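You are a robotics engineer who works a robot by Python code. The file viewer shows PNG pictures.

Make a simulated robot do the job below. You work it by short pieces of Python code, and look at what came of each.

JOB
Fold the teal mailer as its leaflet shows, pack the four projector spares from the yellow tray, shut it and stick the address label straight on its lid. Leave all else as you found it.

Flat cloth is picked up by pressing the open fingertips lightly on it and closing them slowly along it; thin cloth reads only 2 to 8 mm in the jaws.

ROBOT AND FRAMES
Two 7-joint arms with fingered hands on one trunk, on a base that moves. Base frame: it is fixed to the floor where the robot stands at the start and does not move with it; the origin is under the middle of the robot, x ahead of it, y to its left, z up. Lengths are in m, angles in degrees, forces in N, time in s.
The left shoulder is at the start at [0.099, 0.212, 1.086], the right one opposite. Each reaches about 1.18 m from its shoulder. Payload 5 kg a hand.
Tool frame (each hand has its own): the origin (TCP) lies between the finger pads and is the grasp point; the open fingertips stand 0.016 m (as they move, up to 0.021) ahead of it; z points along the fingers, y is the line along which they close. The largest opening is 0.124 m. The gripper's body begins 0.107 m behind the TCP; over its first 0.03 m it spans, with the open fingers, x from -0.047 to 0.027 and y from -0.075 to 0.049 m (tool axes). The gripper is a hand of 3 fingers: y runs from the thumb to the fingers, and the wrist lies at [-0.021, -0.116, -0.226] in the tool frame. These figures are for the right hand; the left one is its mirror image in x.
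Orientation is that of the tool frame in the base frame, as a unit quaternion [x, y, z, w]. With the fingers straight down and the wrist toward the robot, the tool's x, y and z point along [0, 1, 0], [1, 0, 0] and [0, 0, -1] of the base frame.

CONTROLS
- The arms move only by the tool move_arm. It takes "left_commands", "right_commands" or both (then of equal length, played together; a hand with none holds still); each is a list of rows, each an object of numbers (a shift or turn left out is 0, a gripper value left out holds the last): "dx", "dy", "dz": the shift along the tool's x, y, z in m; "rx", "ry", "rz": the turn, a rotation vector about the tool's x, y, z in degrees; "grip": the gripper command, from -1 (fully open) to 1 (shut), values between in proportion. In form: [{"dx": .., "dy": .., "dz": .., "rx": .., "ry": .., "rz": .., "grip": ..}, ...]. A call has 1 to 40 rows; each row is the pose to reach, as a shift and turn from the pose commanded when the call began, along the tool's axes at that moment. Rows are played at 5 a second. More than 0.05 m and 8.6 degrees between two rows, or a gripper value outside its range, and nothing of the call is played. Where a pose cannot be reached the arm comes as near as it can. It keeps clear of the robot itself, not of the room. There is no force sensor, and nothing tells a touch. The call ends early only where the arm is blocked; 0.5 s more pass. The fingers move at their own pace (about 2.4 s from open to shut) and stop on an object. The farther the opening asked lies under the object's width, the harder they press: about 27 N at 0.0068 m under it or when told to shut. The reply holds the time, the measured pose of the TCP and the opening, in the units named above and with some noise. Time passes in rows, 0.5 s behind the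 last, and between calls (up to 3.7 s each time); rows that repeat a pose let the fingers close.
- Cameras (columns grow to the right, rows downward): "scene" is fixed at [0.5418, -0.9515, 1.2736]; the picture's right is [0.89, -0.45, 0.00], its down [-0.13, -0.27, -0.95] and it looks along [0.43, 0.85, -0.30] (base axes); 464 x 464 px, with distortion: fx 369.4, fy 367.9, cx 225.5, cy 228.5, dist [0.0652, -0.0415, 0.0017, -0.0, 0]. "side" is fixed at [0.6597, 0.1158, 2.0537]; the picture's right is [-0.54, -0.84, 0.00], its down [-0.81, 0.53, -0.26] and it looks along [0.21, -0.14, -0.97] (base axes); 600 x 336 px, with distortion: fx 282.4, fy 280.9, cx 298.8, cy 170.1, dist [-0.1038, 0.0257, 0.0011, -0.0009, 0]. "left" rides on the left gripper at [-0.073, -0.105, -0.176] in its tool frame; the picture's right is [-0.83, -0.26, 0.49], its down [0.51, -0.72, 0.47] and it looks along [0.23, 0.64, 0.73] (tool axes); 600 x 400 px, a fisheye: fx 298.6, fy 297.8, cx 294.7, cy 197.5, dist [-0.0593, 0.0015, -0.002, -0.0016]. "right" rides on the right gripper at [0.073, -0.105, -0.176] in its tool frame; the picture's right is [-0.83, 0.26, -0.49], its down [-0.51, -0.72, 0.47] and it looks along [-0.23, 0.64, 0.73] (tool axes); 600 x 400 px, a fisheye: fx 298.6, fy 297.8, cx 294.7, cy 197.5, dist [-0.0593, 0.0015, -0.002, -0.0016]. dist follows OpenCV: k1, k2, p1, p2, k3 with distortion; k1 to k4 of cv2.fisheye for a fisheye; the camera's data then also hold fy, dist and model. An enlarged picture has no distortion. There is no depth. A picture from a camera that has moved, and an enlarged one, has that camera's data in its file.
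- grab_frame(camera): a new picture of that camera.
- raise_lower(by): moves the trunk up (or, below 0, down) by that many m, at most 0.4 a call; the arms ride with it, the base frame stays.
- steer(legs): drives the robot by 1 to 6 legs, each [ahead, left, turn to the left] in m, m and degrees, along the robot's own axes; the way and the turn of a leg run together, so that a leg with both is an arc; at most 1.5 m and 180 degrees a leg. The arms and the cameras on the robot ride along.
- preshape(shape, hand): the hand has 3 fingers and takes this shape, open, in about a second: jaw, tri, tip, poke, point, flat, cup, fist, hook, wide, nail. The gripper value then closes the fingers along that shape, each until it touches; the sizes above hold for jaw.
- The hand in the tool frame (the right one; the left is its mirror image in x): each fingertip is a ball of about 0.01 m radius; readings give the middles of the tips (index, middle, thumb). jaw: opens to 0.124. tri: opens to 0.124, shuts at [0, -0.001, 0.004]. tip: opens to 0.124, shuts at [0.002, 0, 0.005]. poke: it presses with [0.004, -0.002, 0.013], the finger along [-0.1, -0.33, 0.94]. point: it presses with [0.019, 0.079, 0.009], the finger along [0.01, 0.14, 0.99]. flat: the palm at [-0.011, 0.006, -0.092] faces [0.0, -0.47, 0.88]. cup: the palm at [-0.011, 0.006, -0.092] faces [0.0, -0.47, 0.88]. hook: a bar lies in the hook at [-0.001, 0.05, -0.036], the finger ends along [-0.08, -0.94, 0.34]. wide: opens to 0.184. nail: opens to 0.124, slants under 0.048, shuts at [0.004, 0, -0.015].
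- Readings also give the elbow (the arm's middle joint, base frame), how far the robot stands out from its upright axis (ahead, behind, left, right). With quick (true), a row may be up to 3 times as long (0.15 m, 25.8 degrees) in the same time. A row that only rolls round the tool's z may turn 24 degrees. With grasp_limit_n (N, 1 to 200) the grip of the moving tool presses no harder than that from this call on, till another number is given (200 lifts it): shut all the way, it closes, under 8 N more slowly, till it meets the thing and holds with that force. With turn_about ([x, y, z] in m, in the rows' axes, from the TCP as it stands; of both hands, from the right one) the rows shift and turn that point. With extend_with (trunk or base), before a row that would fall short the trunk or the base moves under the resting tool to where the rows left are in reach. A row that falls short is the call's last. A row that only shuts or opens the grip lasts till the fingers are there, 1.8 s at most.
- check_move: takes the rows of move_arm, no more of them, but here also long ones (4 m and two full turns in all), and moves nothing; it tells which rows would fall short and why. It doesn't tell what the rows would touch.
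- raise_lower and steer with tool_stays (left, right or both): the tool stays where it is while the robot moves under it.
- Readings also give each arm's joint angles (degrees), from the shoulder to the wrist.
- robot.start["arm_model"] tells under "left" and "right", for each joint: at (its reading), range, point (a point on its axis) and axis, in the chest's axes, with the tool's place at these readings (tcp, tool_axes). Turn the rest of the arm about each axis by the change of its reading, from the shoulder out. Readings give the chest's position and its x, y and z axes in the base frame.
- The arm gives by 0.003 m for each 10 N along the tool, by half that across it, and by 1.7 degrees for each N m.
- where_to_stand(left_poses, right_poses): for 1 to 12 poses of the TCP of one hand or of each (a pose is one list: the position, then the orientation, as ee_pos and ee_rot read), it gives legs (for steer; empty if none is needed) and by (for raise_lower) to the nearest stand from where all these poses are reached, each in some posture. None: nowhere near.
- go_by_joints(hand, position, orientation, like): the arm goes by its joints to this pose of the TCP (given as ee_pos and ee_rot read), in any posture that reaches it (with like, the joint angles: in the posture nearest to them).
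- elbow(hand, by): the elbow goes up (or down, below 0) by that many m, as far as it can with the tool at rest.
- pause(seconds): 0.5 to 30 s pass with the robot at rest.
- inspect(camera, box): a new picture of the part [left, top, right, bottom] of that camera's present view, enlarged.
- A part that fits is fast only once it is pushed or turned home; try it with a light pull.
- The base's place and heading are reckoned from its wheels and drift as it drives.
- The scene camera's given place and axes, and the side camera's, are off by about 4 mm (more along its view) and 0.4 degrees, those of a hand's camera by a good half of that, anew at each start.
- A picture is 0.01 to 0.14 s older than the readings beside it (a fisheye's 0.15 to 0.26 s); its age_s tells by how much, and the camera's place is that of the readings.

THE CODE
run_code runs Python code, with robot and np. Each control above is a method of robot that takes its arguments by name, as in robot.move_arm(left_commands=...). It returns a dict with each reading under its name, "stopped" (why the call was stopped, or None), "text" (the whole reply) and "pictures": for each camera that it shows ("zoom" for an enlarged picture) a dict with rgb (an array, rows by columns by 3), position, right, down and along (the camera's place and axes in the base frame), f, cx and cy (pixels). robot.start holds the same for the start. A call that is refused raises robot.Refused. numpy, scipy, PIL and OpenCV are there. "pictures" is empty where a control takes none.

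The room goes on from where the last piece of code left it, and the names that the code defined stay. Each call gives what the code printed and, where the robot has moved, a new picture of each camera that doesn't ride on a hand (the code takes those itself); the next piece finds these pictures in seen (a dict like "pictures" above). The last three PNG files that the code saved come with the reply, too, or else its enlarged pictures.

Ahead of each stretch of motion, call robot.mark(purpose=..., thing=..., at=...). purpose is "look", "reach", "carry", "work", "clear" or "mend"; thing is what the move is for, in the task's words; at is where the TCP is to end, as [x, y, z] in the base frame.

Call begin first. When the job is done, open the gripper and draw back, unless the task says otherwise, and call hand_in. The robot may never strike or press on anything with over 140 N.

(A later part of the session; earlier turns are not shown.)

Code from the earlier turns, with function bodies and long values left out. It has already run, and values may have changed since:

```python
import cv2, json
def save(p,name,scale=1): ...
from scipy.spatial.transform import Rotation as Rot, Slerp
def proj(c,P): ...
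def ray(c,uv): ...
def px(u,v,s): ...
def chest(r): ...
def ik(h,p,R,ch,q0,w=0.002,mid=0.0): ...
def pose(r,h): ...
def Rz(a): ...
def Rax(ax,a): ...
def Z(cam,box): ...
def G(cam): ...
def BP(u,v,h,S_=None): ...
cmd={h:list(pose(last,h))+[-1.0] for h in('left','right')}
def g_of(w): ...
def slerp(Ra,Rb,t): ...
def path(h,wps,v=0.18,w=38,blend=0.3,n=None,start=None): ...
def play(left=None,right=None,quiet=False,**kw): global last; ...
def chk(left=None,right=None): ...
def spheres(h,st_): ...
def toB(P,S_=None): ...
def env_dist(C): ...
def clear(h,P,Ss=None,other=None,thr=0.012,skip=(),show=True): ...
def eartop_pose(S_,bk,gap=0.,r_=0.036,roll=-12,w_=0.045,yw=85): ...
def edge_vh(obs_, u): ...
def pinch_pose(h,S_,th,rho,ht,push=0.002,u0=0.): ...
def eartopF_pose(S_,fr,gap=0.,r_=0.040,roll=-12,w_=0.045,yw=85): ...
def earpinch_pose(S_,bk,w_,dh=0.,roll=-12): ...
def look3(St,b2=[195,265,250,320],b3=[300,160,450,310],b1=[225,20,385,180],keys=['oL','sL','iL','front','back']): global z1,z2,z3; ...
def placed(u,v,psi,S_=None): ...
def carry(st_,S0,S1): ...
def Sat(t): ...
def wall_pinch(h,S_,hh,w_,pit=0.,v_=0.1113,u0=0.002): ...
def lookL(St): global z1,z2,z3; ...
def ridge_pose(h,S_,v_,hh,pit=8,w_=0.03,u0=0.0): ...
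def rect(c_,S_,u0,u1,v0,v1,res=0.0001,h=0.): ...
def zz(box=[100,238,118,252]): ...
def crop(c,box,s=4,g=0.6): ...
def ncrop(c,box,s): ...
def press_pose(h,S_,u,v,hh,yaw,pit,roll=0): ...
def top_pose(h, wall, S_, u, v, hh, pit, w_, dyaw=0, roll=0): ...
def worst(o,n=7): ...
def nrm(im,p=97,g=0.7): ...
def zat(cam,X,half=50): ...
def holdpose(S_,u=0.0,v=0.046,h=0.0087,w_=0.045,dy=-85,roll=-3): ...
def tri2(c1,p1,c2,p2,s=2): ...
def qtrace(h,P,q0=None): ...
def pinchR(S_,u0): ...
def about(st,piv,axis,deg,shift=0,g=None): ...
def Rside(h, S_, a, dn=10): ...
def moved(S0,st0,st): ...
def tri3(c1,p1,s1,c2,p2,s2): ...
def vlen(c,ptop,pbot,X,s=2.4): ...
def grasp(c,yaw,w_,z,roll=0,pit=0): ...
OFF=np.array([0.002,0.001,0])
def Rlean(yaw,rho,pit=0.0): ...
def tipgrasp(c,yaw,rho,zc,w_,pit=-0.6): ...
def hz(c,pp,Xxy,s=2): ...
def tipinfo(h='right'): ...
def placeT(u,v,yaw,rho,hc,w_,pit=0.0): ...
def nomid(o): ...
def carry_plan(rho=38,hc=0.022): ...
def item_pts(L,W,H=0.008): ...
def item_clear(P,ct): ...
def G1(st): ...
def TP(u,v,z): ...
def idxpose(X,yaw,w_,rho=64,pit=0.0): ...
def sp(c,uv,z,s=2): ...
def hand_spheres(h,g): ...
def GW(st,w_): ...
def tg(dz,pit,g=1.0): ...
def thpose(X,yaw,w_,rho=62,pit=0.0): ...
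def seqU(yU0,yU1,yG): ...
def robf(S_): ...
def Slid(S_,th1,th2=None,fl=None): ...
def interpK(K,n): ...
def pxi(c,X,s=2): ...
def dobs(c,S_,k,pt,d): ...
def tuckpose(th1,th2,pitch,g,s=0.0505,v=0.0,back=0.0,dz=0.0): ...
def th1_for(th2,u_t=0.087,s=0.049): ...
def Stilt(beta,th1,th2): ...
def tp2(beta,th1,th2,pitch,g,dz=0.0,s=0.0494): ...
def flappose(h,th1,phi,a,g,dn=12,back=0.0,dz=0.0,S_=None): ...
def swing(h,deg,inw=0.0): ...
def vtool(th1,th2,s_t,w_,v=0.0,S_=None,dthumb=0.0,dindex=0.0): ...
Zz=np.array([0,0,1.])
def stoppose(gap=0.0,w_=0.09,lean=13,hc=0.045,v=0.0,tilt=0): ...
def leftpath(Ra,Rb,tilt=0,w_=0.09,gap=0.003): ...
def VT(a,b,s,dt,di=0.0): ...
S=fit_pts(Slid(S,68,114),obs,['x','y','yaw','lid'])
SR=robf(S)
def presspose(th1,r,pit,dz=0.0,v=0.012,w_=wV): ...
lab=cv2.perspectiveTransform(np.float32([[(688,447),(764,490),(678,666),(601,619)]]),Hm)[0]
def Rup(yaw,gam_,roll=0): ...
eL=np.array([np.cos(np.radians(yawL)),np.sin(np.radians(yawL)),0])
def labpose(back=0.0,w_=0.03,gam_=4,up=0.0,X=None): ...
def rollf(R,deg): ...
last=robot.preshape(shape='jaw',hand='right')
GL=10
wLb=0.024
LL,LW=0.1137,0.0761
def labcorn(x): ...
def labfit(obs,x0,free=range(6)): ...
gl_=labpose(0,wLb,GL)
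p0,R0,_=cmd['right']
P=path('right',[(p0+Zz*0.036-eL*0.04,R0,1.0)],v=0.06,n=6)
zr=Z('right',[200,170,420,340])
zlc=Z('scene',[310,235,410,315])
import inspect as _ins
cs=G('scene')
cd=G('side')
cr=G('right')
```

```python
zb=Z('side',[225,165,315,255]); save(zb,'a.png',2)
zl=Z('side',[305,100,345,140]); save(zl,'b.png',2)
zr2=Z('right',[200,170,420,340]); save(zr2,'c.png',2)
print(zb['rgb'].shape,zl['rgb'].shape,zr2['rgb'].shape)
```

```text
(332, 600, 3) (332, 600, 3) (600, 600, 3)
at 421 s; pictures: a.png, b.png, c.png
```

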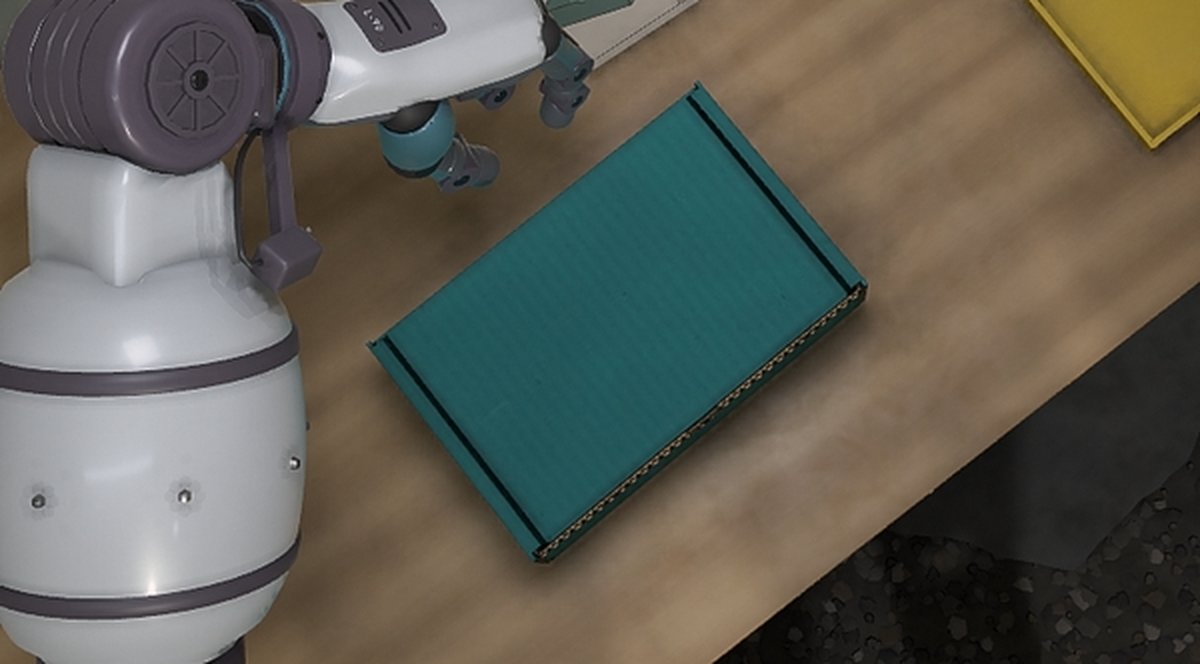

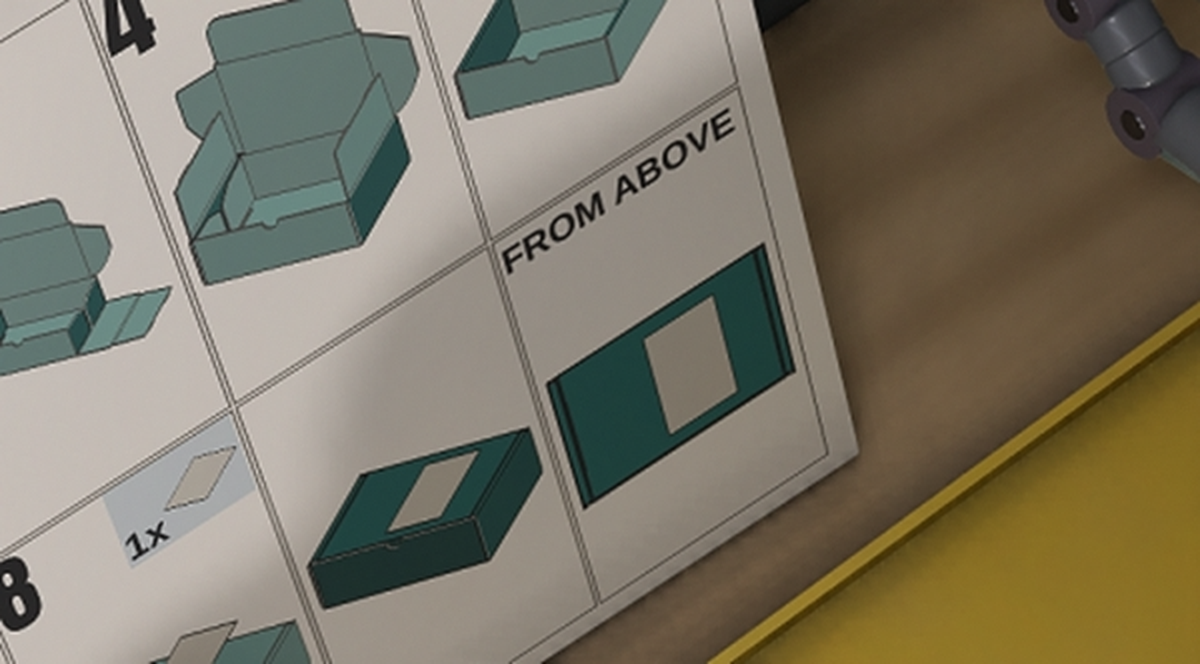

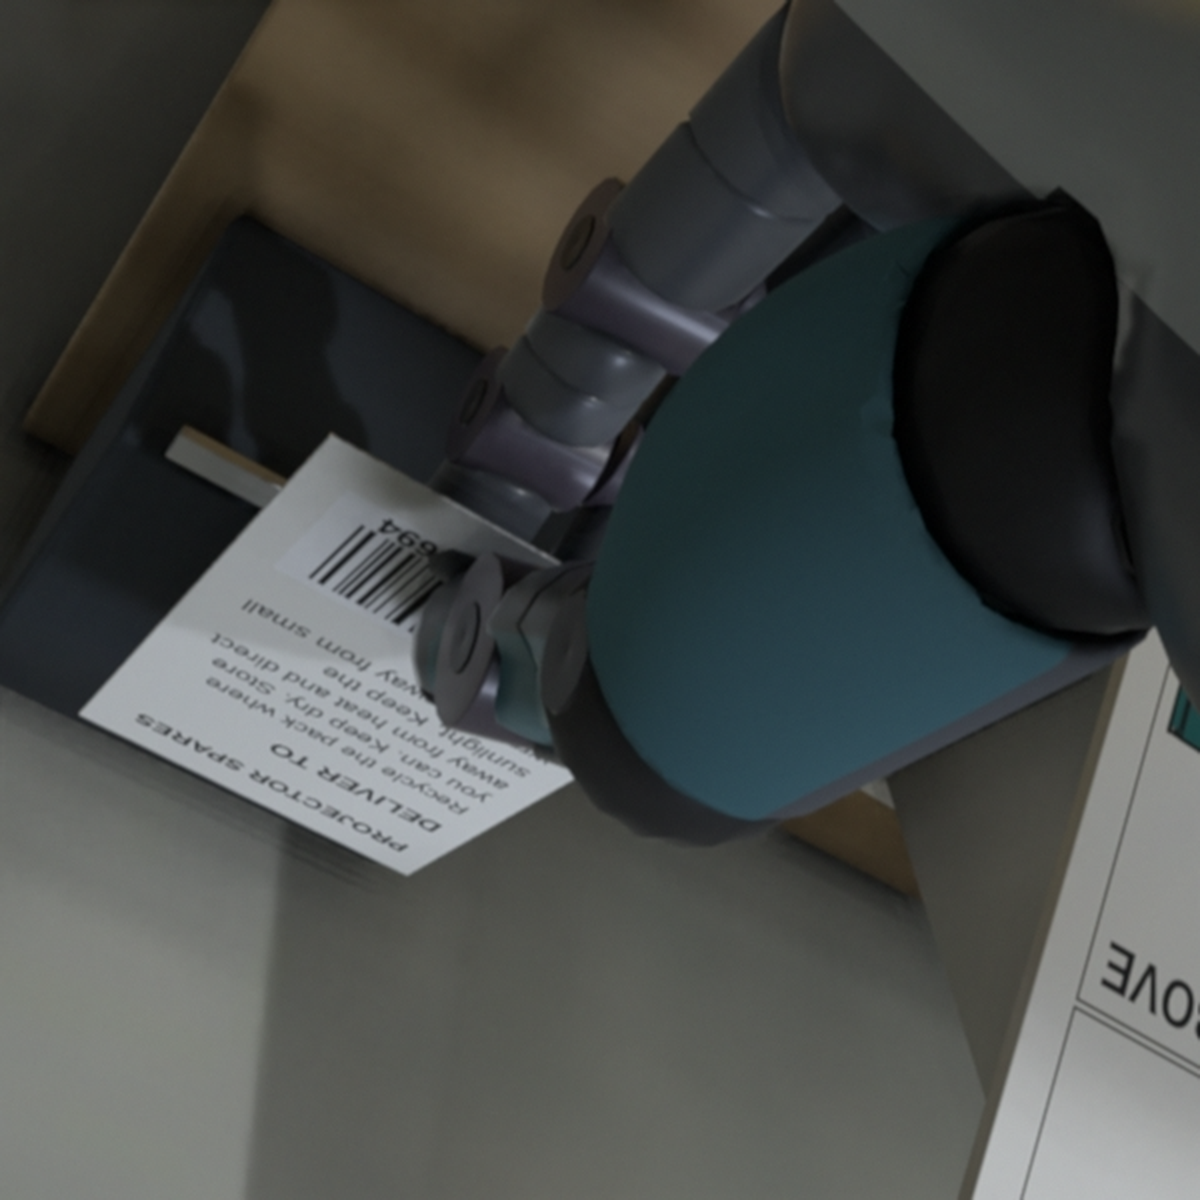

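```python
Hm=cv2.getPerspectiveTransform(np.float32([[547,383],[765,243],[796,372],[585,509]]),np.float32([[0.0758,0.1166],[0.0758,-0.1166],[-0.0758,-0.1166],[-0.0758,0.1166]]))
lc=cv2.perspectiveTransform(np.float32([[[643,338],[713,296],[738,391],[669,434]]]),Hm)[0]; print(lc.round(4),lc.mean(0))
for nm,uv in dict(BL=(367,343),BR=(698,82),FR=(866,284),FL=(534,553)).items():
    P_=sp(zb,uv,0.9255); print(nm,P_.round(4),toB(P_,S).round(4))
print(last['right_fingertips'], last['right_opening'] if 'right_opening' in last else [k for k in last])
print(lab if not isinstance(lab,dict) else list(lab))
```

```text
[[ 0.0594  0.0187]
 [ 0.0564 -0.0559]
 [-0.0564 -0.0566]
 [-0.0546  0.019 ]] [ 0.0012 -0.0187]
BL [0.8967 0.244  0.9255] [0.0742 0.1161 0.072 ]
BR [0.9208 0.0122 0.9255] [ 0.072 -0.117  0.072]
FR [ 0.7722 -0.0033  0.9255] [-0.0774 -0.1157  0.072 ]
FL [0.7503 0.2259 0.9255] [-0.0733  0.1146  0.072 ]
[[0.0071, 0.0062, 0.0036], [-0.0158, 0.0071, 0.0034], [-0.0004, -0.0101, 0.0037]] ['stopped', 'text', 't', 'left_ee_pos', 'left_ee_rot', 'left_width', 'left_shape', 'left_fingertips', 'left_joint angles', 'left_elbow', 'right_ee_pos', 'right_ee_rot', 'right_width', 'right_shape', 'right_fingertips', 'right_joint angles', 'right_elbow', "right joints allow a turn about the tool's z of", 'trunk travel left (down, up)', 'robot x, y, heading', 'stands out', 'chest position', 'chest axes', 'pictures']
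[[-0.0159  0.0575]
 [ 0.0577  0.0577]
 [ 0.0589 -0.0572]
 [-0.017  -0.0591]]
at 421 s; pictures: none, as the robot has not moved
```

```python
def rect(c,S_,h,ur=(-0.1,0.1),vr=(-0.14,0.14),res=0.00025):
    us=np.arange(ur[1],ur[0],-res); vs=np.arange(vr[1],vr[0],-res)
    UU,VV=np.meshgrid(us,vs,indexing='ij')
    P_=np.array(S_['O'])+np.stack([UU,VV,np.full_like(UU,h)],-1)@Rz(S_['yaw']).T
    uv=proj(c,P_).astype(np.float32)
    return cv2.remap(c['rgb'],uv[...,0],uv[...,1],cv2.INTER_CUBIC),us,vs
def lid_edges(c,S_,h=0.072):
    im,us,vs=rect(c,S_,h); g=cv2.GaussianBlur(im.astype(float),(0,0),1.0); tl=(g[...,1]+g[...,2])/2-g[...,0]
    out={}
    # back edge
    pts=[]
    for v in np.arange(-0.095,0.096,0.005):
        j=np.argmin(abs(vs-v)); m=(us>0.062)&(us<0.088); d=np.gradient(tl[:,j-4:j+5].mean(1)); i=np.where(m)[0][np.argmax(d[m])]; pts.append((v,us[i]))
    pts=np.array(pts); out['back']=np.polyfit(pts[:,0],pts[:,1],1)
    for nm,sg in (('left',1),('right',-1)):
        pts=[]
        for u in np.arange(-0.06,0.061,0.004):
            i=np.argmin(abs(us-u)); m=(vs*sg>0.098)&(vs*sg<0.113); p=g[i-4:i+5].mean(0).sum(-1); j=np.where(m)[0][np.argmin(p[m])]; pts.append((u,vs[j]))
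        pts=np.array(pts); out[nm]=np.polyfit(pts[:,0],pts[:,1],1)
    return out,im
e,im=lid_edges(zb,S); print({k:(round(np.degrees(v[0]),2),round(v[1],4)) for k,v in e.items()})
save(im,'a.png')
```

```text
{'back': (np.float64(0.34), np.float64(0.0718)), 'left': (np.float64(-0.15), np.float64(0.1067)), 'right': (np.float64(-0.21), np.float64(-0.107))}
at 421 s; pictures: a.png
```

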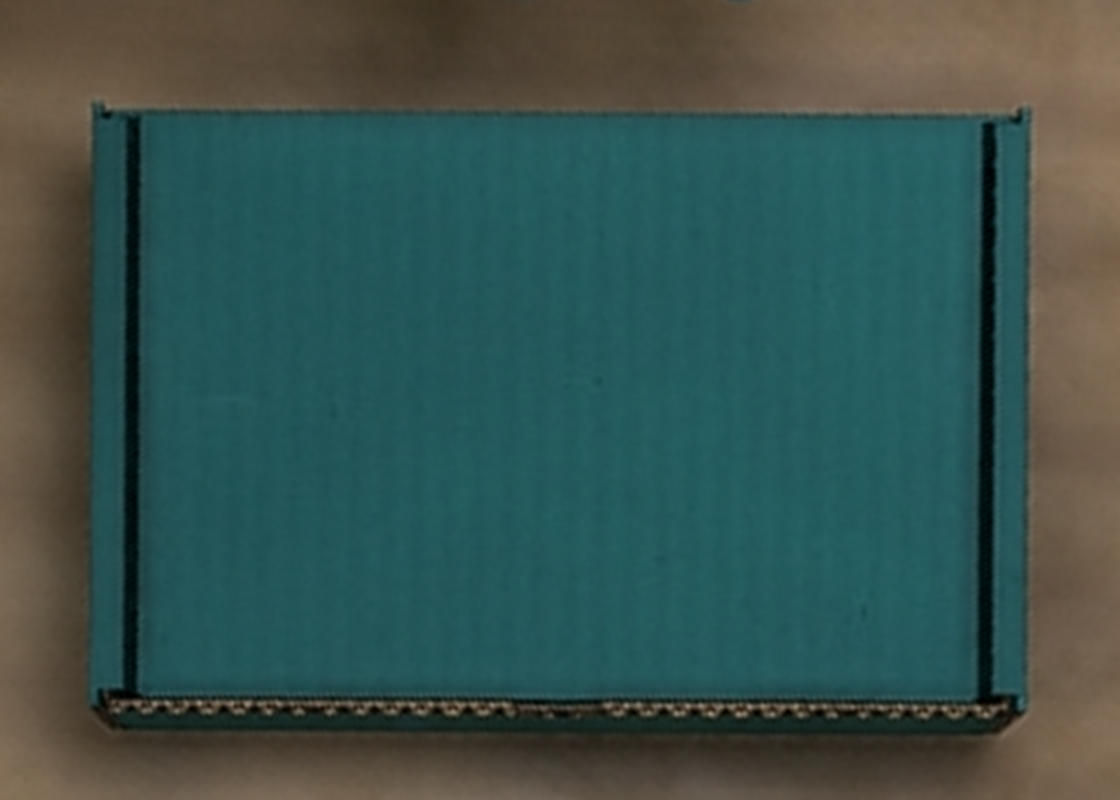

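```python
S['O']=BP(-0.001,-0.0001,0,S); S['yaw']=6.2; S=Slid(S,90,90); SR=robf(S)
Uu=Rz(S['yaw'])@np.array([1.,0,0]); Vv=Rz(S['yaw'])@np.array([0,1.,0])
zs=Z('side',[325,65,375,115]); zc=Z('scene',[320,245,400,310])
save(zs,'a.png',2); save(zc,'b.png',2)
print(S['O'])
```

```text
[0.8351 0.1201 0.8535]
at 421 s; pictures: a.png, b.png
```

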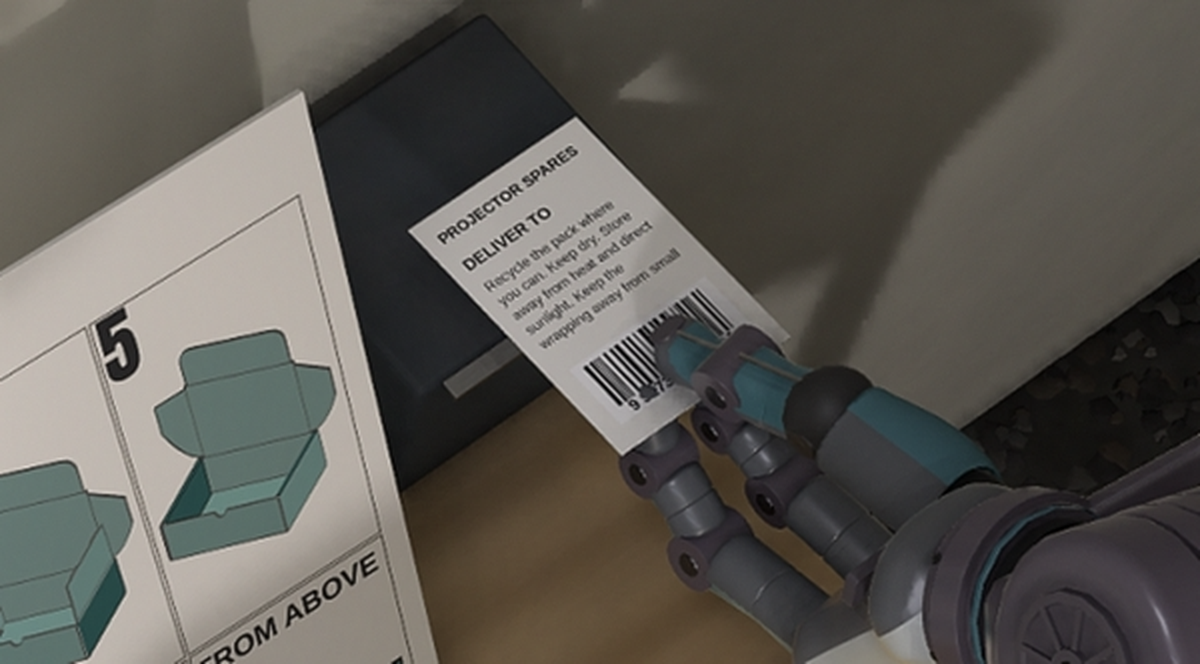

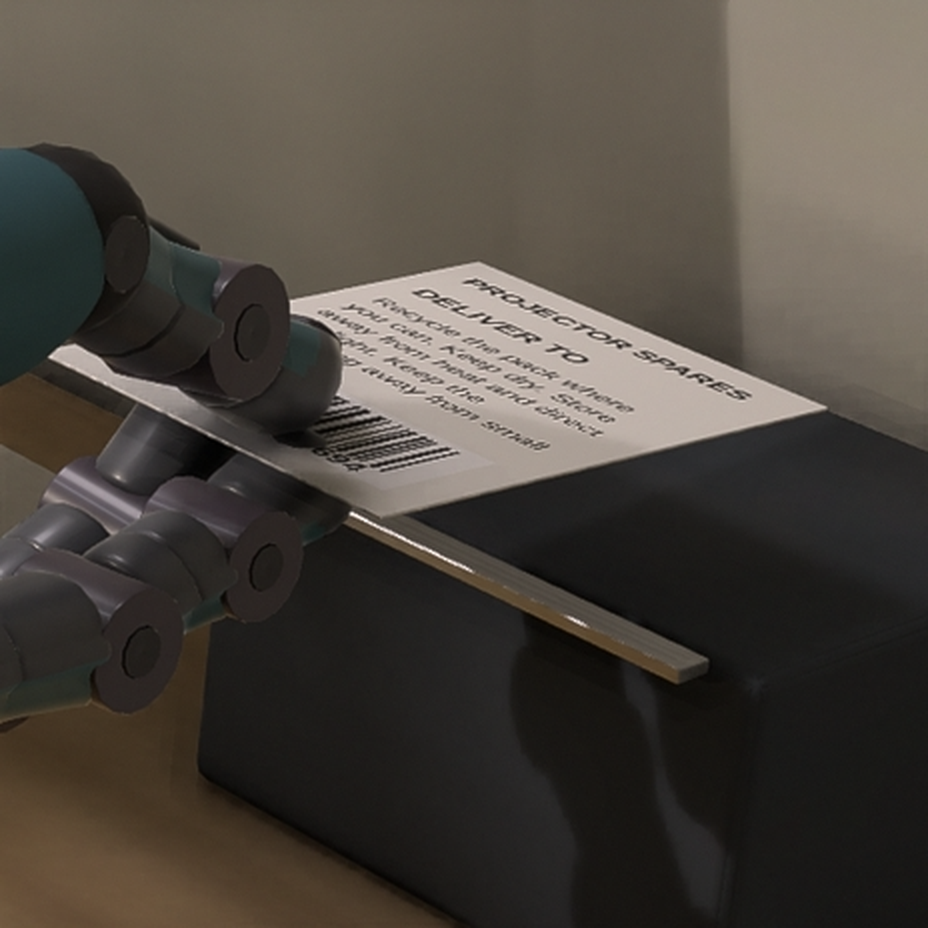

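```python
obs_f=[(zs,'BL',(408,230)),(zs,'BR',(577,116)),(zs,'FR',(791,335)),(zs,'FL',(621,455)),
 (zc,'BL',(476,262)),(zc,'BR',(828,409)),(zc,'FR',(381,518)),(zc,'FL',(47,357))]
obs_h=[(zr2,'FR',(330,432)),(zr2,'BR',(79,713)),(zr2,'BL',(409,876))]
x0=[1.04,-0.457,0.965,0,0.04,0.06]
pT,RT=pose(last,'right')[:2]
for nm,o in (('fixed',obs_f),('all',obs_f+obs_h),('hand',obs_h)):
    x=labfit(o,x0); Rl=cv2.Rodrigues(x[3:6])[0]
    print(nm,x[:3].round(4),'ypr',np.degrees([np.arctan2(Rl[1,0],Rl[0,0]),np.arcsin(-Rl[2,0]),np.arcsin(Rl[2,1])]).round(2))
    print('  tool: F',((x[:3]-pT)@RT).round(4),'axis',(Rl[:,0]@RT).round(4),'left',(Rl[:,1]@RT).round(4))
    if nm=='fixed': xF=x.copy(); x0=x
    if nm=='all': xA=x.copy()
print(pT,RT)
```

```text
res [-0.  -0.1 -0.4 -0.4  0.1  0.1  0.2 -0.   0.3  0.4  0.2 -0.   0.3  0.3 -1.1 -0.4]
fixed [ 1.0408 -0.4583  0.9654] ypr [3.7  3.16 0.3 ]
  tool: F [ 0.0018 -0.0004 -0.0127] axis [-0.0023 -0.1208  0.9927] left [-1.     -0.0052 -0.0029]
res [-0.6  0.3 -1.2  0.  -0.3  0.2 -0.1  0.2 -0.6 -0.3 -0.6 -0.5 -0.1 -0.2 -1.6 -1.  -1.2 -1.2 -2.1 -0.6 -1.2 -0.8]
all [ 1.0408 -0.4578  0.9658] ypr [3.88 3.21 0.46]
  tool: F [ 0.0012 -0.0007 -0.0127] axis [-0.0055 -0.12    0.9928] left [-1.     -0.0075 -0.0065]
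res [-0. -0. -0.  0.  0. -0.]
hand [ 1.0428 -0.4555  0.9647] ypr [3.93 3.27 0.84]
  tool: F [-0.001  -0.0001 -0.0105] axis [-0.0064 -0.1189  0.9929] left [-0.9999 -0.0139 -0.0081]
[ 1.0531 -0.4558  0.9628] [[ 0.0622 -0.175   0.9826]
 [-0.9981 -0.0114  0.0612]
 [ 0.0005 -0.9845 -0.1754]]
at 421 s; pictures: none, as the robot has not moved
```

```python
LF=np.array([0.0,-0.0003,-0.011]); La=np.array([-0.004,-0.12,0.9928]); La/=np.linalg.norm(La); Lb=np.array([-1,-0.008,-0.005]); Lb-=La*(La@Lb); Lb/=np.linalg.norm(Lb)
RLT=np.c_[La,Lb,np.cross(La,Lb)]   # label axes in tool frame
HL=0.0725
def lplace(pitch,gap=0.,u=0.0568,v=-0.020,dyaw=0.,roll=0.,g=1.0):
    Rl=Rz(SR['yaw']+dyaw)@Rax([0,1,0],pitch)@Rax([1,0,0],roll); R=Rl@RLT.T
    X=BP(u,v,HL+gap,SR); return (X-R@(LF+La*LL),R,g)
# lower-finger geometry from the scene zoom
def on_toolx(c,uv,xt):
    o=np.array(c['position']); d=np.array(ray(c,px(*uv,2))); ot=(o+np.r_[OFF[:2],0]-pT)@RT; dt=d@RT; return ot+dt*(xt-ot[0])/dt[0]
for nm,uv in dict(k1=(265,573),k1b=(268,622),k2=(141,651),k2b=(135,712),k1r=(302,560),k2r=(182,640),th=(257,332)).items(): print(nm,on_toolx(zc,uv,0.018 if nm!='th' else 0.011).round(4))
C,rad,nm=hand_spheres('right',1.0)
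for c_,r_,n_ in zip(C,rad,nm): print(n_,c_.round(3),r_)
```

```text
k1 [ 0.018   0.0174 -0.0091]
k1b [ 0.018   0.0265 -0.0054]
k2 [ 0.018   0.0293 -0.0352]
k2b [ 0.018   0.0403 -0.0332]
k1r [ 0.018   0.0157 -0.0005]
k2r [ 0.018   0.0281 -0.0258]
th [ 0.011  -0.0228 -0.0161]
idx1 [ 0.008  0.034 -0.093] 0.012
idx1 [ 0.008  0.034 -0.08 ] 0.012
idx1 [ 0.008  0.034 -0.066] 0.012
idx1 [ 0.008  0.033 -0.053] 0.012
idx1 [ 0.008  0.033 -0.039] 0.012
idx2 [ 0.008  0.033 -0.039] 0.012
idx2 [ 0.008  0.029 -0.029] 0.012
idx2 [ 0.008  0.025 -0.02 ] 0.012
idx2 [ 0.008  0.021 -0.01 ] 0.012
idx3 [ 0.008  0.015 -0.003] 0.0098
idxT [0.008 0.01  0.004] 0.0093
mid1 [-0.023  0.043 -0.098] 0.012
mid1 [-0.022  0.043 -0.084] 0.012
mid1 [-0.022  0.043 -0.069] 0.012
mid1 [-0.021  0.042 -0.055] 0.012
mid1 [-0.021  0.042 -0.04 ] 0.012
mid2 [-0.021  0.042 -0.04 ] 0.012
mid2 [-0.02   0.037 -0.03 ] 0.012
mid2 [-0.019  0.031 -0.02 ] 0.012
mid2 [-0.018  0.025 -0.009] 0.012
mid3 [-0.017  0.017 -0.002] 0.0098
midT [-0.016  0.01   0.005] 0.0093
th1 [ 0.    -0.033 -0.111] 0.019
th1 [ 0.    -0.033 -0.098] 0.019
th1 [ 0.    -0.033 -0.085] 0.019
th1 [ 0.    -0.033 -0.072] 0.019
th1 [ 0.    -0.033 -0.059] 0.019
th2 [ 0.    -0.033 -0.059] 0.0125
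th2 [ 0.    -0.032 -0.045] 0.0125
th2 [ 0.    -0.03  -0.032] 0.0125
th2 [ 0.    -0.028 -0.018] 0.0125
th3 [ 0.    -0.019 -0.008] 0.0102
thT [ 0.    -0.011  0.003] 0.0102
palm [-0.016 -0.055 -0.138] 0.021
palm [-0.016 -0.041 -0.133] 0.021
palm [-0.016 -0.027 -0.128] 0.021
palm [-0.016 -0.013 -0.123] 0.021
palm [-0.016  0.002 -0.118] 0.021
palm [-0.016  0.016 -0.113] 0.021
palm [-0.016  0.03  -0.108] 0.021
palm [ 0.004 -0.055 -0.138] 0.021
palm [ 0.004 -0.041 -0.133] 0.021
palm [ 0.004 -0.027 -0.128] 0.021
palm [ 0.004 -0.013 -0.123] 0.021
palm [ 0.004  0.002 -0.118] 0.021
palm [ 0.004  0.016 -0.113] 0.021
palm [ 0.004  0.03  -0.108] 0.021
flange [-0.021 -0.066 -0.16 ] 0.033
flange [-0.021 -0.078 -0.176] 0.033
flange [-0.021 -0.09  -0.192] 0.033
drum [-0.024 -0.116 -0.226] 0.052
drum [-0.018 -0.116 -0.226] 0.052
stalk [ 0.    -0.085 -0.18 ] 0.009
stalk [ 0.014 -0.091 -0.182] 0.009
stalk [ 0.028 -0.096 -0.183] 0.009
stalk [ 0.042 -0.102 -0.185] 0.009
stalk [ 0.056 -0.107 -0.186] 0.009
stalk [ 0.07  -0.113 -0.188] 0.009
cam [ 0.077 -0.113 -0.187] 0.019
at 421 s; pictures: none, as the robot has not moved
```

```python
def boxclear(h,st):
    C,rad,nm=spheres(h,st); B=toB(C,SR); d=np.maximum(0,np.abs(B-[-0.001,0,HL/2])-[0.076,0.1166,HL/2]); d=np.linalg.norm(d,axis=1)-rad; i=np.argmin(d); return round(d[i]*1000,1),nm[i],B[i].round(3)
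for p_ in (12,14,15,16,17,18,20):
    st=lplace(p_); print(p_,toB(st[0],SR).round(4),boxclear('right',st),boxclear('right',GW(st,0.008))[:2])
hov=lplace(16,0.012)
c0=cmd['right']
wps=[(np.array([0.86,-0.42,1.0]),slerp(c0[1],hov[1],0.2)),(np.array([0.79,-0.05,1.0]),slerp(c0[1],hov[1],0.8)),hov]
P=path('right',wps,v=0.2,blend=0.45)
Q,E=qtrace('right',P); print(len(P)); print(Q[::3].round(0)); print(Q[-1].round(0),E.max())
clear('right',P,SR,[cmd['left']],thr=0.03); chk(right=P)
print(last['left_elbow'],last['right_elbow'],last['chest position'])
```

```text
12 [-0.0441 -0.0201  0.0923] (np.float64(-12.0), 'mid2', array([-0.073, -0.001,  0.069])) (np.float64(-12.0), 'idx2')
14 [-0.0434 -0.0201  0.0958] (np.float64(-10.8), 'mid2', array([-0.073, -0.001,  0.074])) (np.float64(-12.0), 'mid2')
15 [-0.0429 -0.0201  0.0975] (np.float64(-8.5), 'mid2', array([-0.073, -0.001,  0.076])) (np.float64(-12.0), 'mid2')
16 [-0.0425 -0.0201  0.0993] (np.float64(-6.2), 'mid2', array([-0.073, -0.001,  0.078])) (np.float64(-10.2), 'mid2')
17 [-0.042  -0.0201  0.101 ] (np.float64(-4.0), 'mid2', array([-0.072, -0.001,  0.081])) (np.float64(-7.9), 'mid2')
18 [-0.0415 -0.0201  0.1027] (np.float64(-1.7), 'mid2', array([-0.072, -0.001,  0.083])) (np.float64(-5.6), 'mid2')
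20 [-0.0404 -0.0201  0.1061] (np.float64(2.8), 'mid2', array([-0.072, -0.001,  0.087])) (np.float64(-1.1), 'mid2')
20
[[  59.   51.  -11.   67.   60.  -61.  163.]
 [  41.   44.   16.   89.   50.  -78.  164.]
 [  38.   29.   28.  108.   39.  -96.  162.]
 [  40.   16.   26.  120.   26. -107.  163.]
 [  40.    5.   20.  129.   14. -114.  164.]
 [  37.    1.    6.  133.    6. -115.  172.]
 [  36.  -17.    0.  131.  -14. -112.  163.]]
[  35.  -17.   -1.  130.  -15. -111.  164.] 0.0007578657646503961
Traceback (most recent call last):
  File "code331", line 10, in <module>
    clear('right',P,SR,[cmd['left']],thr=0.03); chk(right=P)
    ~~~~~^^^^^^^^^^^^^^^^^^^^^^^^^^^^^^^^^^^^^
  File "code30", line 19, in clear
    C,rad,nm=spheres(h,st_); d=env_dist(C)
                               ~~~~~~~~^^^
  File "code30", line 12, in env_dist
    e1=LF[3]-LF[0]; e2=LF[1]-LF[0]; l1,l2=np.linalg.norm(e1),np.linalg.norm(e2); e1/=l1; e2-=e1*(e1@e2); e2/=np.linalg.norm(e2); Rl=np.c_[e1,e2,np.cross(e1,e2)]
       ~~^^^
IndexError: index 3 is out of bounds for axis 0 with size 3
at 421 s; pictures: none, as the robot has not moved
```

```python
LabF=LF.copy()
def lplace(pitch,gap=0.,u=0.0568,v=-0.020,dyaw=0.,roll=0.,g=1.0):
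    Rl=Rz(SR['yaw']+dyaw)@Rax([0,1,0],pitch)@Rax([1,0,0],roll); R=Rl@RLT.T
    X=BP(u,v,HL+gap,SR); return (X-R@(LabF+La*LL),R,g)
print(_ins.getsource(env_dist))
print('TL',tri3(cs,(485,329),2,cd,(468,251),2)); print('TR',tri3(cs,(677,372),2,cd,(655,143),2)); print('BR',tri3(cs,(557,607),2,cd,(681,256),2))
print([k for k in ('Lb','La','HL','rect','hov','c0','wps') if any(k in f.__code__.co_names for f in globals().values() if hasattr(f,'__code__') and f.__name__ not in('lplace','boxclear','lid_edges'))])
```

```text
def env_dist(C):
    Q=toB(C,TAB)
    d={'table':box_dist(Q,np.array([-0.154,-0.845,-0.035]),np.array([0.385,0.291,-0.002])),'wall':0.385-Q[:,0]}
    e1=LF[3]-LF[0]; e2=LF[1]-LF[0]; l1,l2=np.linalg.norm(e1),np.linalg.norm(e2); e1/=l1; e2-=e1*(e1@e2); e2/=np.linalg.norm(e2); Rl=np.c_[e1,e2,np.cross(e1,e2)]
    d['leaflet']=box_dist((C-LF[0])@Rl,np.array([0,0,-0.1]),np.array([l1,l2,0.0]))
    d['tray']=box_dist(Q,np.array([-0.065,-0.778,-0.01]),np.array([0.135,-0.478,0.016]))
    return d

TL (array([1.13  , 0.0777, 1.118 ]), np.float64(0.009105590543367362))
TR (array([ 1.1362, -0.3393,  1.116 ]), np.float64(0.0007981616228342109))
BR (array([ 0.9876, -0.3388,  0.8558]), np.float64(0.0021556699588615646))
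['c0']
at 421 s; pictures: none, as the robot has not moved
```

```python
LF=np.array([[1.130,0.080,1.117],[1.136,-0.339,1.116],[0.9876,-0.339,0.856],[0.981,0.080,0.856]])
print([ (j['range']) for j in robot.start['arm_model']['right']['joints']] if 'joints' in robot.start['arm_model']['right'] else robot.start['arm_model']['right'])
hov=lplace(20,0.012); cR=cmd['right']
wps=[(np.array([0.87,-0.42,1.0]),slerp(cR[1],hov[1],0.3)),(np.array([0.80,-0.05,1.0]),slerp(cR[1],hov[1],0.9)),hov]
P=path('right',wps,v=0.17,blend=0.45)
Q,E=qtrace('right',P); print(len(P)); print(Q[::2].round(0)); print(Q[-1].round(0),E.max())
clear('right',P,SR,[cmd['left']],thr=0.03); chk(right=P)
def labpts(st): return np.array([st[0]+st[1]@(LabF+La*LL*a+Lb*LW/2*b) for a in (0,1) for b in (-1,1)])
print('label env',[ {k:round(v.min()*1000) for k,v in env_dist(labpts(s)).items()}['leaflet'] for s in P])
print('label z',[round(labpts(s)[:,2].min(),3) for s in P]); print('x',[round(labpts(s)[:,0].min(),3) for s in P])
print(last['left_elbow'],last['right_elbow'],last['chest position'])
```

```text
{'at': [105.39, 60.28, -28.93, 125.87, -106.97, 109.63, -131.72], 'range': [[-66.0, 170.0], [-23.0, 147.0], [-147.0, 147.0], [2.0, 144.0], [-164.0, 164.0], [-115.0, 115.0], [-172.0, 172.0]], 'point': [[0.02, -0.128, 0.0], [0.02, -0.2117, 0.0], [0.0886, -0.3364, 0.0189], [0.2548, -0.6186, 0.0972], [0.2526, -0.5395, 0.2197], [0.2105, -0.3283, 0.429], [0.2631, -0.3283, 0.4131]], 'axis': [[0.0, -1.0, 0.0], [0.2654, 0.0, -0.9641], [0.4779, -0.8685, 0.1316], [-0.8613, -0.4339, 0.2646], [-0.1401, 0.7032, 0.697], [-0.2158, 0.6654, -0.7146], [0.9572, -0.0003, -0.2893]], 'slides': [False, False, False, False, False, False, False], 'tcp': [0.4371, -0.307, 0.3153], 'tool_axes': [[0.0002, 1.0, -0.0002], [0.8071, -0.0001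, 0.5904], [0.5904, -0.0003, -0.8071]]}
22
[[  59.   51.  -12.   66.   60.  -61.  163.]
 [  48.   48.    5.   80.   53.  -72.  165.]
 [  41.   41.   19.   92.   47.  -84.  163.]
 [  40.   32.   26.  103.   39.  -96.  162.]
 [  42.   24.   26.  111.   31. -104.  162.]
 [  42.   17.   24.  118.   25. -110.  164.]
 [  42.   12.   20.  123.   19. -115.  166.]
 [  40.   11.   12.  128.   17. -115.  172.]
 [  39.    4.    7.  131.    8. -115.  172.]
 [  42.  -23.   12.  131.  -20. -115.  149.]
 [  39.  -23.    4.  129.  -22. -115.  156.]]
[  39.  -23.    2.  129.  -22. -115.  158.] 0.006341912420727995
right 22 rows: front/idx1 25@21, front/idx2 21@21, front/mid1 23@21, front/mid2 17@20, lid/idx1 26@21, lid/idx2 20@21, lid/idx3 24@21, lid/idxT 26@21, lid/mid1 23@21, lid/mid2 15@21, lid/mid3 21@21, lid/midT 26@21, tuck/idx1 26@21, tuck/idx2 20@21, tuck/idx3 30@21, tuck/mid1 23@21, tuck/mid2 15@21, tuck/mid3 28@21
right hand would fall short: row 15, 16, 17, 18, 19, 20, 21, 22 (row 15: joint 6, 7 at its end (1 is at the shoulder); short by 0.024 m and 1.0 degrees; another posture of the arm reaches the last pose; with extend_with the robot looks for a place from which the rows are in reach)
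right fingertips at the last pose, as now bent (base frame): [[0.801, 0.089, 0.965], [0.798, 0.113, 0.964], [0.806, 0.098, 0.979]]
label env [71, 64, 56, 51, 57, 70, 84, 92, 93, 97, 102, 106, 111, 115, 120, 123, 123, 122, 119, 115, 112, 111]
label z [np.float64(0.961), np.float64(0.966), np.float64(0.971), np.float64(0.976), np.float64(0.98), np.float64(0.983), np.float64(0.984), np.float64(0.983), np.float64(0.981), np.float64(0.98), np.float64(0.978), np.float64(0.976), np.float64(0.975), np.float64(0.973), np.float64(0.972), np.float64(0.969), np.float64(0.965), np.float64(0.959), np.float64(0.952), np.float64(0.945), np.float64(0.94), np.float64(0.938)]
x [np.float64(1.024), np.float64(0.991), np.float64(0.959), np.float64(0.926), np.float64(0.895), np.float64(0.87), np.float64(0.851), np.float64(0.841), np.float64(0.835), np.float64(0.828), np.float64(0.822), np.float64(0.816), np.float64(0.809), np.float64(0.803), np.float64(0.797), np.float64(0.792), np.float64(0.788), np.float64(0.786), np.float64(0.786), np.float64(0.786), np.float64(0.785), np.float64(0.785)]
[0.6338, 0.4626, 1.0696] [0.429, -0.3311, 1.0615] [0.1845, 0.2447, 1.2885]
at 421 s; pictures: scene, side
```

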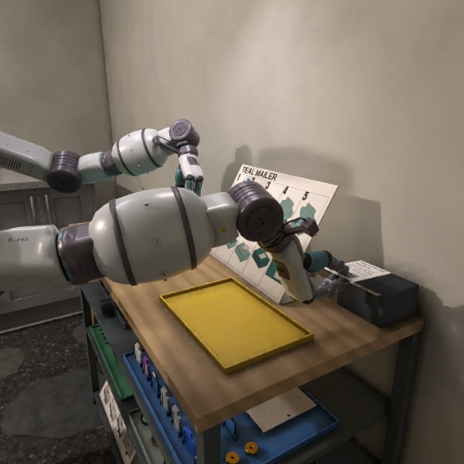

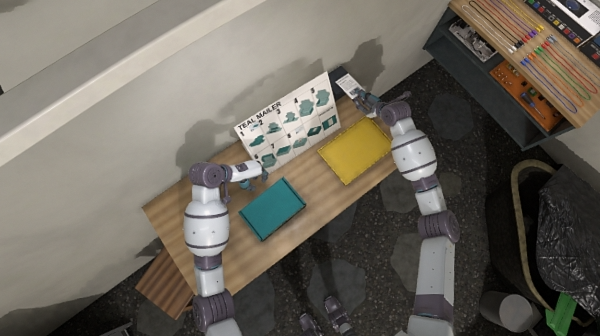

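```python
print(last['trunk travel left (down, up)'],last['chest axes'],last['robot x, y, heading'],last['left_joint angles'])
def pinpose(u=0.050,h=0.0,v=-0.020,w_=0.03,lean=13):
    y=-Vv; z=-Zz*np.cos(np.radians(lean))-Uu*np.sin(np.radians(lean)); R=np.c_[np.cross(y,z),y,z]
    X=BP(u,v,HL+0.012+h,SR); return (X-R@np.array([0,0,0.004]),R,g_of(w_))
fin=lplace(20,0.0); wd=(fin[0]-Uu*0.07,fin[1],0.9)
ch0=chest(last)
for d in ([0,0,0.1],[0,0,0.2],[0,0,-0.1],[-0.1,0,0],[-0.15,0,0],[-0.2,0,0],[-0.1,0,0.1],[-0.15,-0.1,0],[-0.15,0.1,0]):
    d=np.array(d); res=[]
    PP_=[(p-d*min(1,(i+1)/6),R,g) for i,(p,R,g) in enumerate(P+[fin,(fin[0]-Uu*0.035,fin[1],1),wd])]
    Q,E=qtrace('right',PP_)
    st=pinpose(); PL=[(cmd['left'][0]*(1-a)+(st[0]-d)*a,st[1],0) for a in np.linspace(0.2,1,5)]; QL,EL=qtrace('left',PL)
    print(d,'R fin',Q[-3].round(0),'wd',Q[-1].round(0),'j6min',Q[:,5].min().round(0),'j7max',Q[:,6].max().round(0),'E',E.max().round(4),'L',QL[-1].round(0),EL.max().round(4))
```

```text
[-0.473, 0.091] [[0.9184, -0.0022, -0.3957], [0.0024, 1.0, 0.0], [0.3957, -0.0009, 0.9184]] [0.1437, 0.2412, -0.1] [83.9, 3.6, -39.2, 62.2, 72.9, -91.8, -37.8]
[0.  0.  0.1] R fin [  29.  -16.    0.  123.  -13. -102.  165.] wd [  21.  -16.   -1.  132.  -13. -103.  165.] j6min -108.0 j7max 165.0 E 0.0 L [ 73.   5. -42.  66.  69. -84. -41.] 0.0
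[0.  0.  0.2] R fin [ 23. -16.   2. 116. -11. -88. 165.] wd [ 14. -16.   1. 124. -10. -88. 164.] j6min -94.0 j7max 165.0 E 0.0 L [ 70.   3. -44.  57.  68. -78. -49.] 0.0
[ 0.   0.  -0.1] R fin [  43.  -23.   -1.  133.  -25. -115.  158.] wd [  34.  -23.   -4.  143.  -27. -115.  156.] j6min -115.0 j7max 172.0 E 0.0206 L [ 83.   5. -39.  74.  74. -96. -28.] 0.0
[-0.1  0.   0. ] R fin [  47.  -18.    4.  114.  -16. -110.  164.] wd [  41.  -17.    2.  124.  -16. -114.  163.] j6min -115.0 j7max 164.0 E 0.0 L [ 89.  -2. -40.  42.  72. -87. -49.] 0.0
[-0.15  0.    0.  ] R fin [  52.  -17.    5.  106.  -16. -107.  165.] wd [  45.  -17.    4.  117.  -16. -111.  163.] j6min -111.0 j7max 165.0 E 0.0 L [102. -11. -38.   9.  74. -82. -66.] 0.0033
[-0.2  0.   0. ] R fin [  57.  -17.    7.   98.  -16. -103.  165.] wd [  50.  -17.    5.  109.  -15. -108.  164.] j6min -108.0 j7max 165.0 E 0.0 L [102. -11. -37.   9.  73. -76. -68.] 0.0219
[-0.1  0.   0.1] R fin [ 40. -17.   4. 109. -13. -98. 165.] wd [  32.  -16.    2.  119.  -13. -101.  165.] j6min -103.0 j7max 165.0 E 0.0 L [ 86.  -4. -41.  33.  72. -81. -58.] 0.0
[-0.15 -0.1   0.  ] R fin [  51.  -23.   -1.  103.  -21. -104.  171.] wd [  44.  -23.   -5.  114.  -22. -108.  170.] j6min -109.0 j7max 171.0 E 0.0 L [ 95.  -0. -38.  26.  74. -89. -63.] 0.0
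[-0.15  0.1   0.  ] R fin [  54.  -12.   13.  107.  -11. -108.  158.] wd [  48.  -13.   14.  117.  -11. -113.  155.] j6min -113.0 j7max 166.0 E 0.0 L [102. -17. -40.   9.  74. -74. -62.] 0.0147
at 421 s; pictures: none, as the robot has not moved
```

```python
st0=robot.start; print(st0['chest position'],st0['chest axes'],st0['trunk travel left (down, up)'])
print(robot.where_to_stand(left_poses=[list(pinpose()[0])+list(Rot.from_matrix(pinpose()[1]).as_quat())],right_poses=[list(s[0])+list(Rot.from_matrix(s[1]).as_quat()) for s in (fin,wd)])['text'])
for dx,dp in ((0,0),(-0.02,-6),(-0.04,-12),(-0.06,-23)):
    ch=(ch0[0]+[dx,0,0.085],Rax([0,1,0],dp)@ch0[1]); o=[]
    for h,st in (('right',cmd['right']),('left',cmd['left']),('left',pinpose())):
        q,e,er,_=ik(h,st[0],st[1],ch,last[h+'_joint angles'],w=0.004); o.append((q.round(0),round(e,4)))
    q=o[0][0]; Qs=[]
    for p,R,g in P+[fin,wd]:
        q,e,er,_=ik('right',p,R,ch,q,w=0.004); Qs.append(q)
    Qs=np.array(Qs); print(dx,dp,o,'fin',Qs[-2].round(0),Qs.min(0).round(0),Qs.max(0).round(0))
```

```text
[0.0836, -0.0002, 1.0989] [[0.8074, 0.0, -0.59], [0.0, 1.0, 0.0], [0.59, 0.0, 0.8074]] [-0.275, 0.288]
legs: [[0.0, 0.0, -15.0]]
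by: 0.0
0 0 [(array([ 60.,  47., -16.,  56.,  62., -52., 157.]), np.float64(0.0)), (array([ 80.,   3., -41.,  58.,  71., -87., -43.]), np.float64(0.0)), (array([ 73.,   5., -42.,  67.,  69., -85., -40.]), np.float64(0.0))] fin [  30.  -17.    0.  124.  -14. -104.  165.] [  22.  -17.  -15.   61.  -14. -110.  159.] [ 57.  50.  25. 133.  62. -53. 165.]
-0.02 -6 [(array([ 58.,  45., -17.,  51.,  62., -52., 154.]), np.float64(0.0)), (array([ 76.,   2., -41.,  53.,  72., -86., -46.]), np.float64(0.0)), (array([ 70.,   4., -43.,  62.,  71., -84., -42.]), np.float64(0.0))] fin [  26.  -16.    1.  122.  -13. -103.  165.] [  18.  -17.  -16.   56.  -14. -109.  157.] [ 55.  50.  23. 131.  62. -53. 165.]
-0.04 -12 [(array([ 56.,  43., -19.,  46.,  62., -51., 151.]), np.float64(0.0)), (array([ 73.,   0., -42.,  46.,  73., -85., -50.]), np.float64(0.0)), (array([ 66.,   3., -43.,  57.,  72., -83., -45.]), np.float64(0.0))] fin [  22.  -16.    2.  119.  -13. -102.  165.] [  14.  -17.  -18.   51.  -14. -107.  155.] [ 53.  50.  22. 128.  62. -52. 165.]
-0.06 -23 [(array([ 50.,  41., -20.,  38.,  62., -50., 147.]), np.float64(0.0)), (array([ 65.,  -2., -42.,  37.,  74., -83., -54.]), np.float64(0.0)), (array([ 58.,   2., -44.,  51.,  73., -82., -48.]), np.float64(0.0))] fin [  13.  -16.    2.  116.  -13. -101.  165.] [   5.  -16.  -19.   45.  -14. -106.  152.] [ 46.  49.  20. 125.  62. -51. 165.]
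at 421 s; pictures: scene, side
```

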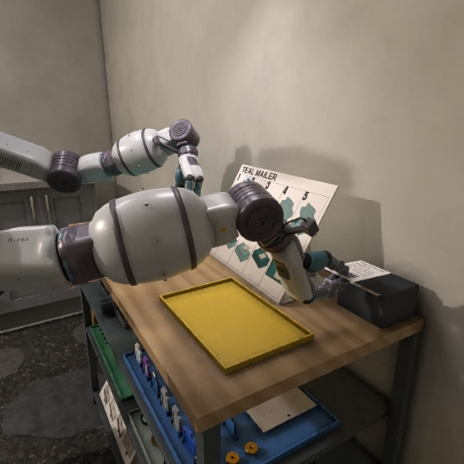

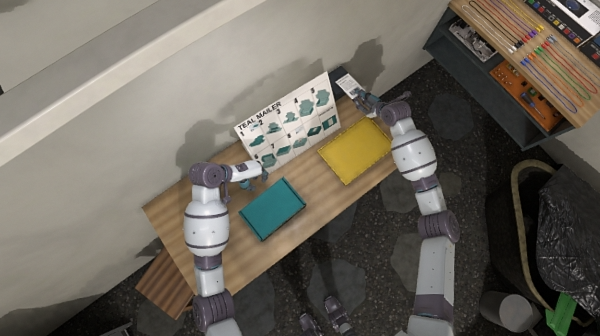

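```python
robot.mark(purpose='carry',thing='address label',at=[float(x) for x in hov[0]])
r=robot.raise_lower(by=0.085,tool_stays='both'); last=r; print(r['stopped'],r['t']); print(r['text'][:1500])
for h in ('left','right'):
    p,R=pose(last,h)[:2]; print(h,(p-cmd[h][0]).round(4),np.degrees(Rot.from_matrix(R@cmd[h][1].T).as_rotvec()).round(2))
Q,E=qtrace('right',P); print(Q[::3].round(0),E.max()); chk(right=P+[fin,wd])
```

```text
None 423.3
t: 423.3
left_ee_pos: [0.9372, 0.1163, 0.9842]
left_ee_rot: [0.992, 0.054, -0.114, 0.007]
left_width: 0.0273
left_shape: tip
left_fingertips: [[-0.0008, 0.0247, 0.0053], [0.0128, -0.0028, -0.0559], [0.0001, -0.026, 0.0039]]
left_joint angles: [72.0, -1.1, -41.9, 40.6, 73.8, -84.1, -52.5]
left_elbow: [0.5918, 0.4224, 1.1839]
right_ee_pos: [1.0527, -0.4571, 0.9616]
right_ee_rot: [0.559, -0.526, 0.439, -0.467]
right_width: 0.0001
right_shape: jaw
right_fingertips: [[0.0071, 0.0062, 0.0036], [-0.0158, 0.0071, 0.0034], [-0.0004, -0.0101, 0.0037]]
right_joint angles: [56.1, 41.8, -20.1, 41.5, 62.8, -50.1, 149.5]
right_elbow: [0.4412, -0.28, 1.1504]
trunk travel left (down, up): [-0.558, 0.006]
robot x, y, heading: [0.1437, 0.2412, -0.1]
stands out: [0.935, 0.26, 0.289, 0.799]
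chest position: [0.1331, 0.2433, 1.3774]
chest axes: [[0.9889, -0.0024, -0.1487], [0.0024, 1.0, 0.0001], [0.1487, -0.0005, 0.9889]]
left [-0.0004 -0.0012  0.0018] [-0.1   0.11 -0.17]
right [-0.0009  0.     -0.0011] [ 0.01  0.28 -0.02]
[[  52.   44.  -20.   48.   62.  -51.  153.]
 [  33.   49.   -5.   73.   57.  -61.  165.]
 [  23.   35.   16.   93.   41.  -81.  164.]
 [  24.   20.   21.  104.   27.  -94.  162.]
 [  25.    8.   19.  113.   15. -102.  161.]
 [  24.   -3.   14.  118.    3. -106.  161.]
 [  22.  -13.    8.  119.   -8. -105.  162.]
 [  21.  -17.    2.  118.  -14. -102.  165.]] 1.3281182359402507e-05
every row is in reach
right fingertips at the last pose, as now bent (base frame): [[0.731, 0.082, 0.953], [0.728, 0.106, 0.952], [0.736, 0.091, 0.967]]
at 423 s; pictures: scene, side
```

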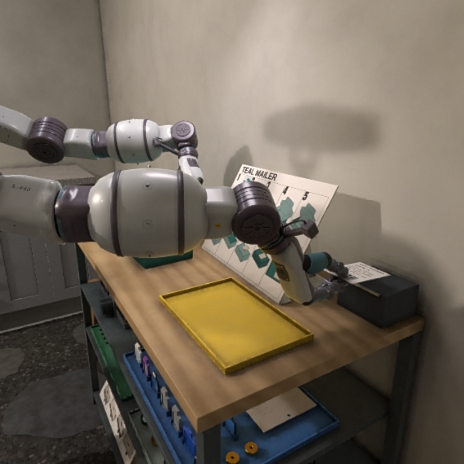

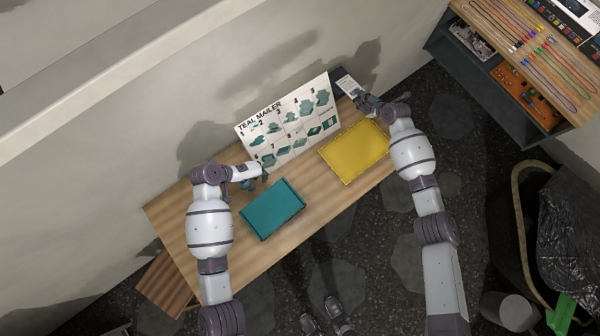

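```python
robot.mark(purpose='carry',thing='address label',at=[float(x) for x in hov[0]])
play(right=P+[P[-1]])
zb2=Z('side',[240,175,305,240]); zc2=Z('scene',[110,205,205,285]); zr3=Z('right',[200,170,420,340])
save(zb2,'a.png',2); save(zc2,'b.png',2); save(zr3,'c.png',2)
```

```text
t 428.4 rows 23
right pos [0.798  0.095  0.9727] err mm [-1.1 -1.8  1.1] deg [-0.   0.1 -0. ] w 0.0004 q [20.5, -9.7, -2.7, 117.3, -8.0, -104.0, 172.6] 
   tips [[0.0093, 0.0057, 0.0041], [-0.0158, 0.0071, 0.0034], [-0.0001, -0.0117, 0.0026]]
at 428 s; pictures: scene, side, a.png, b.png, c.png
```

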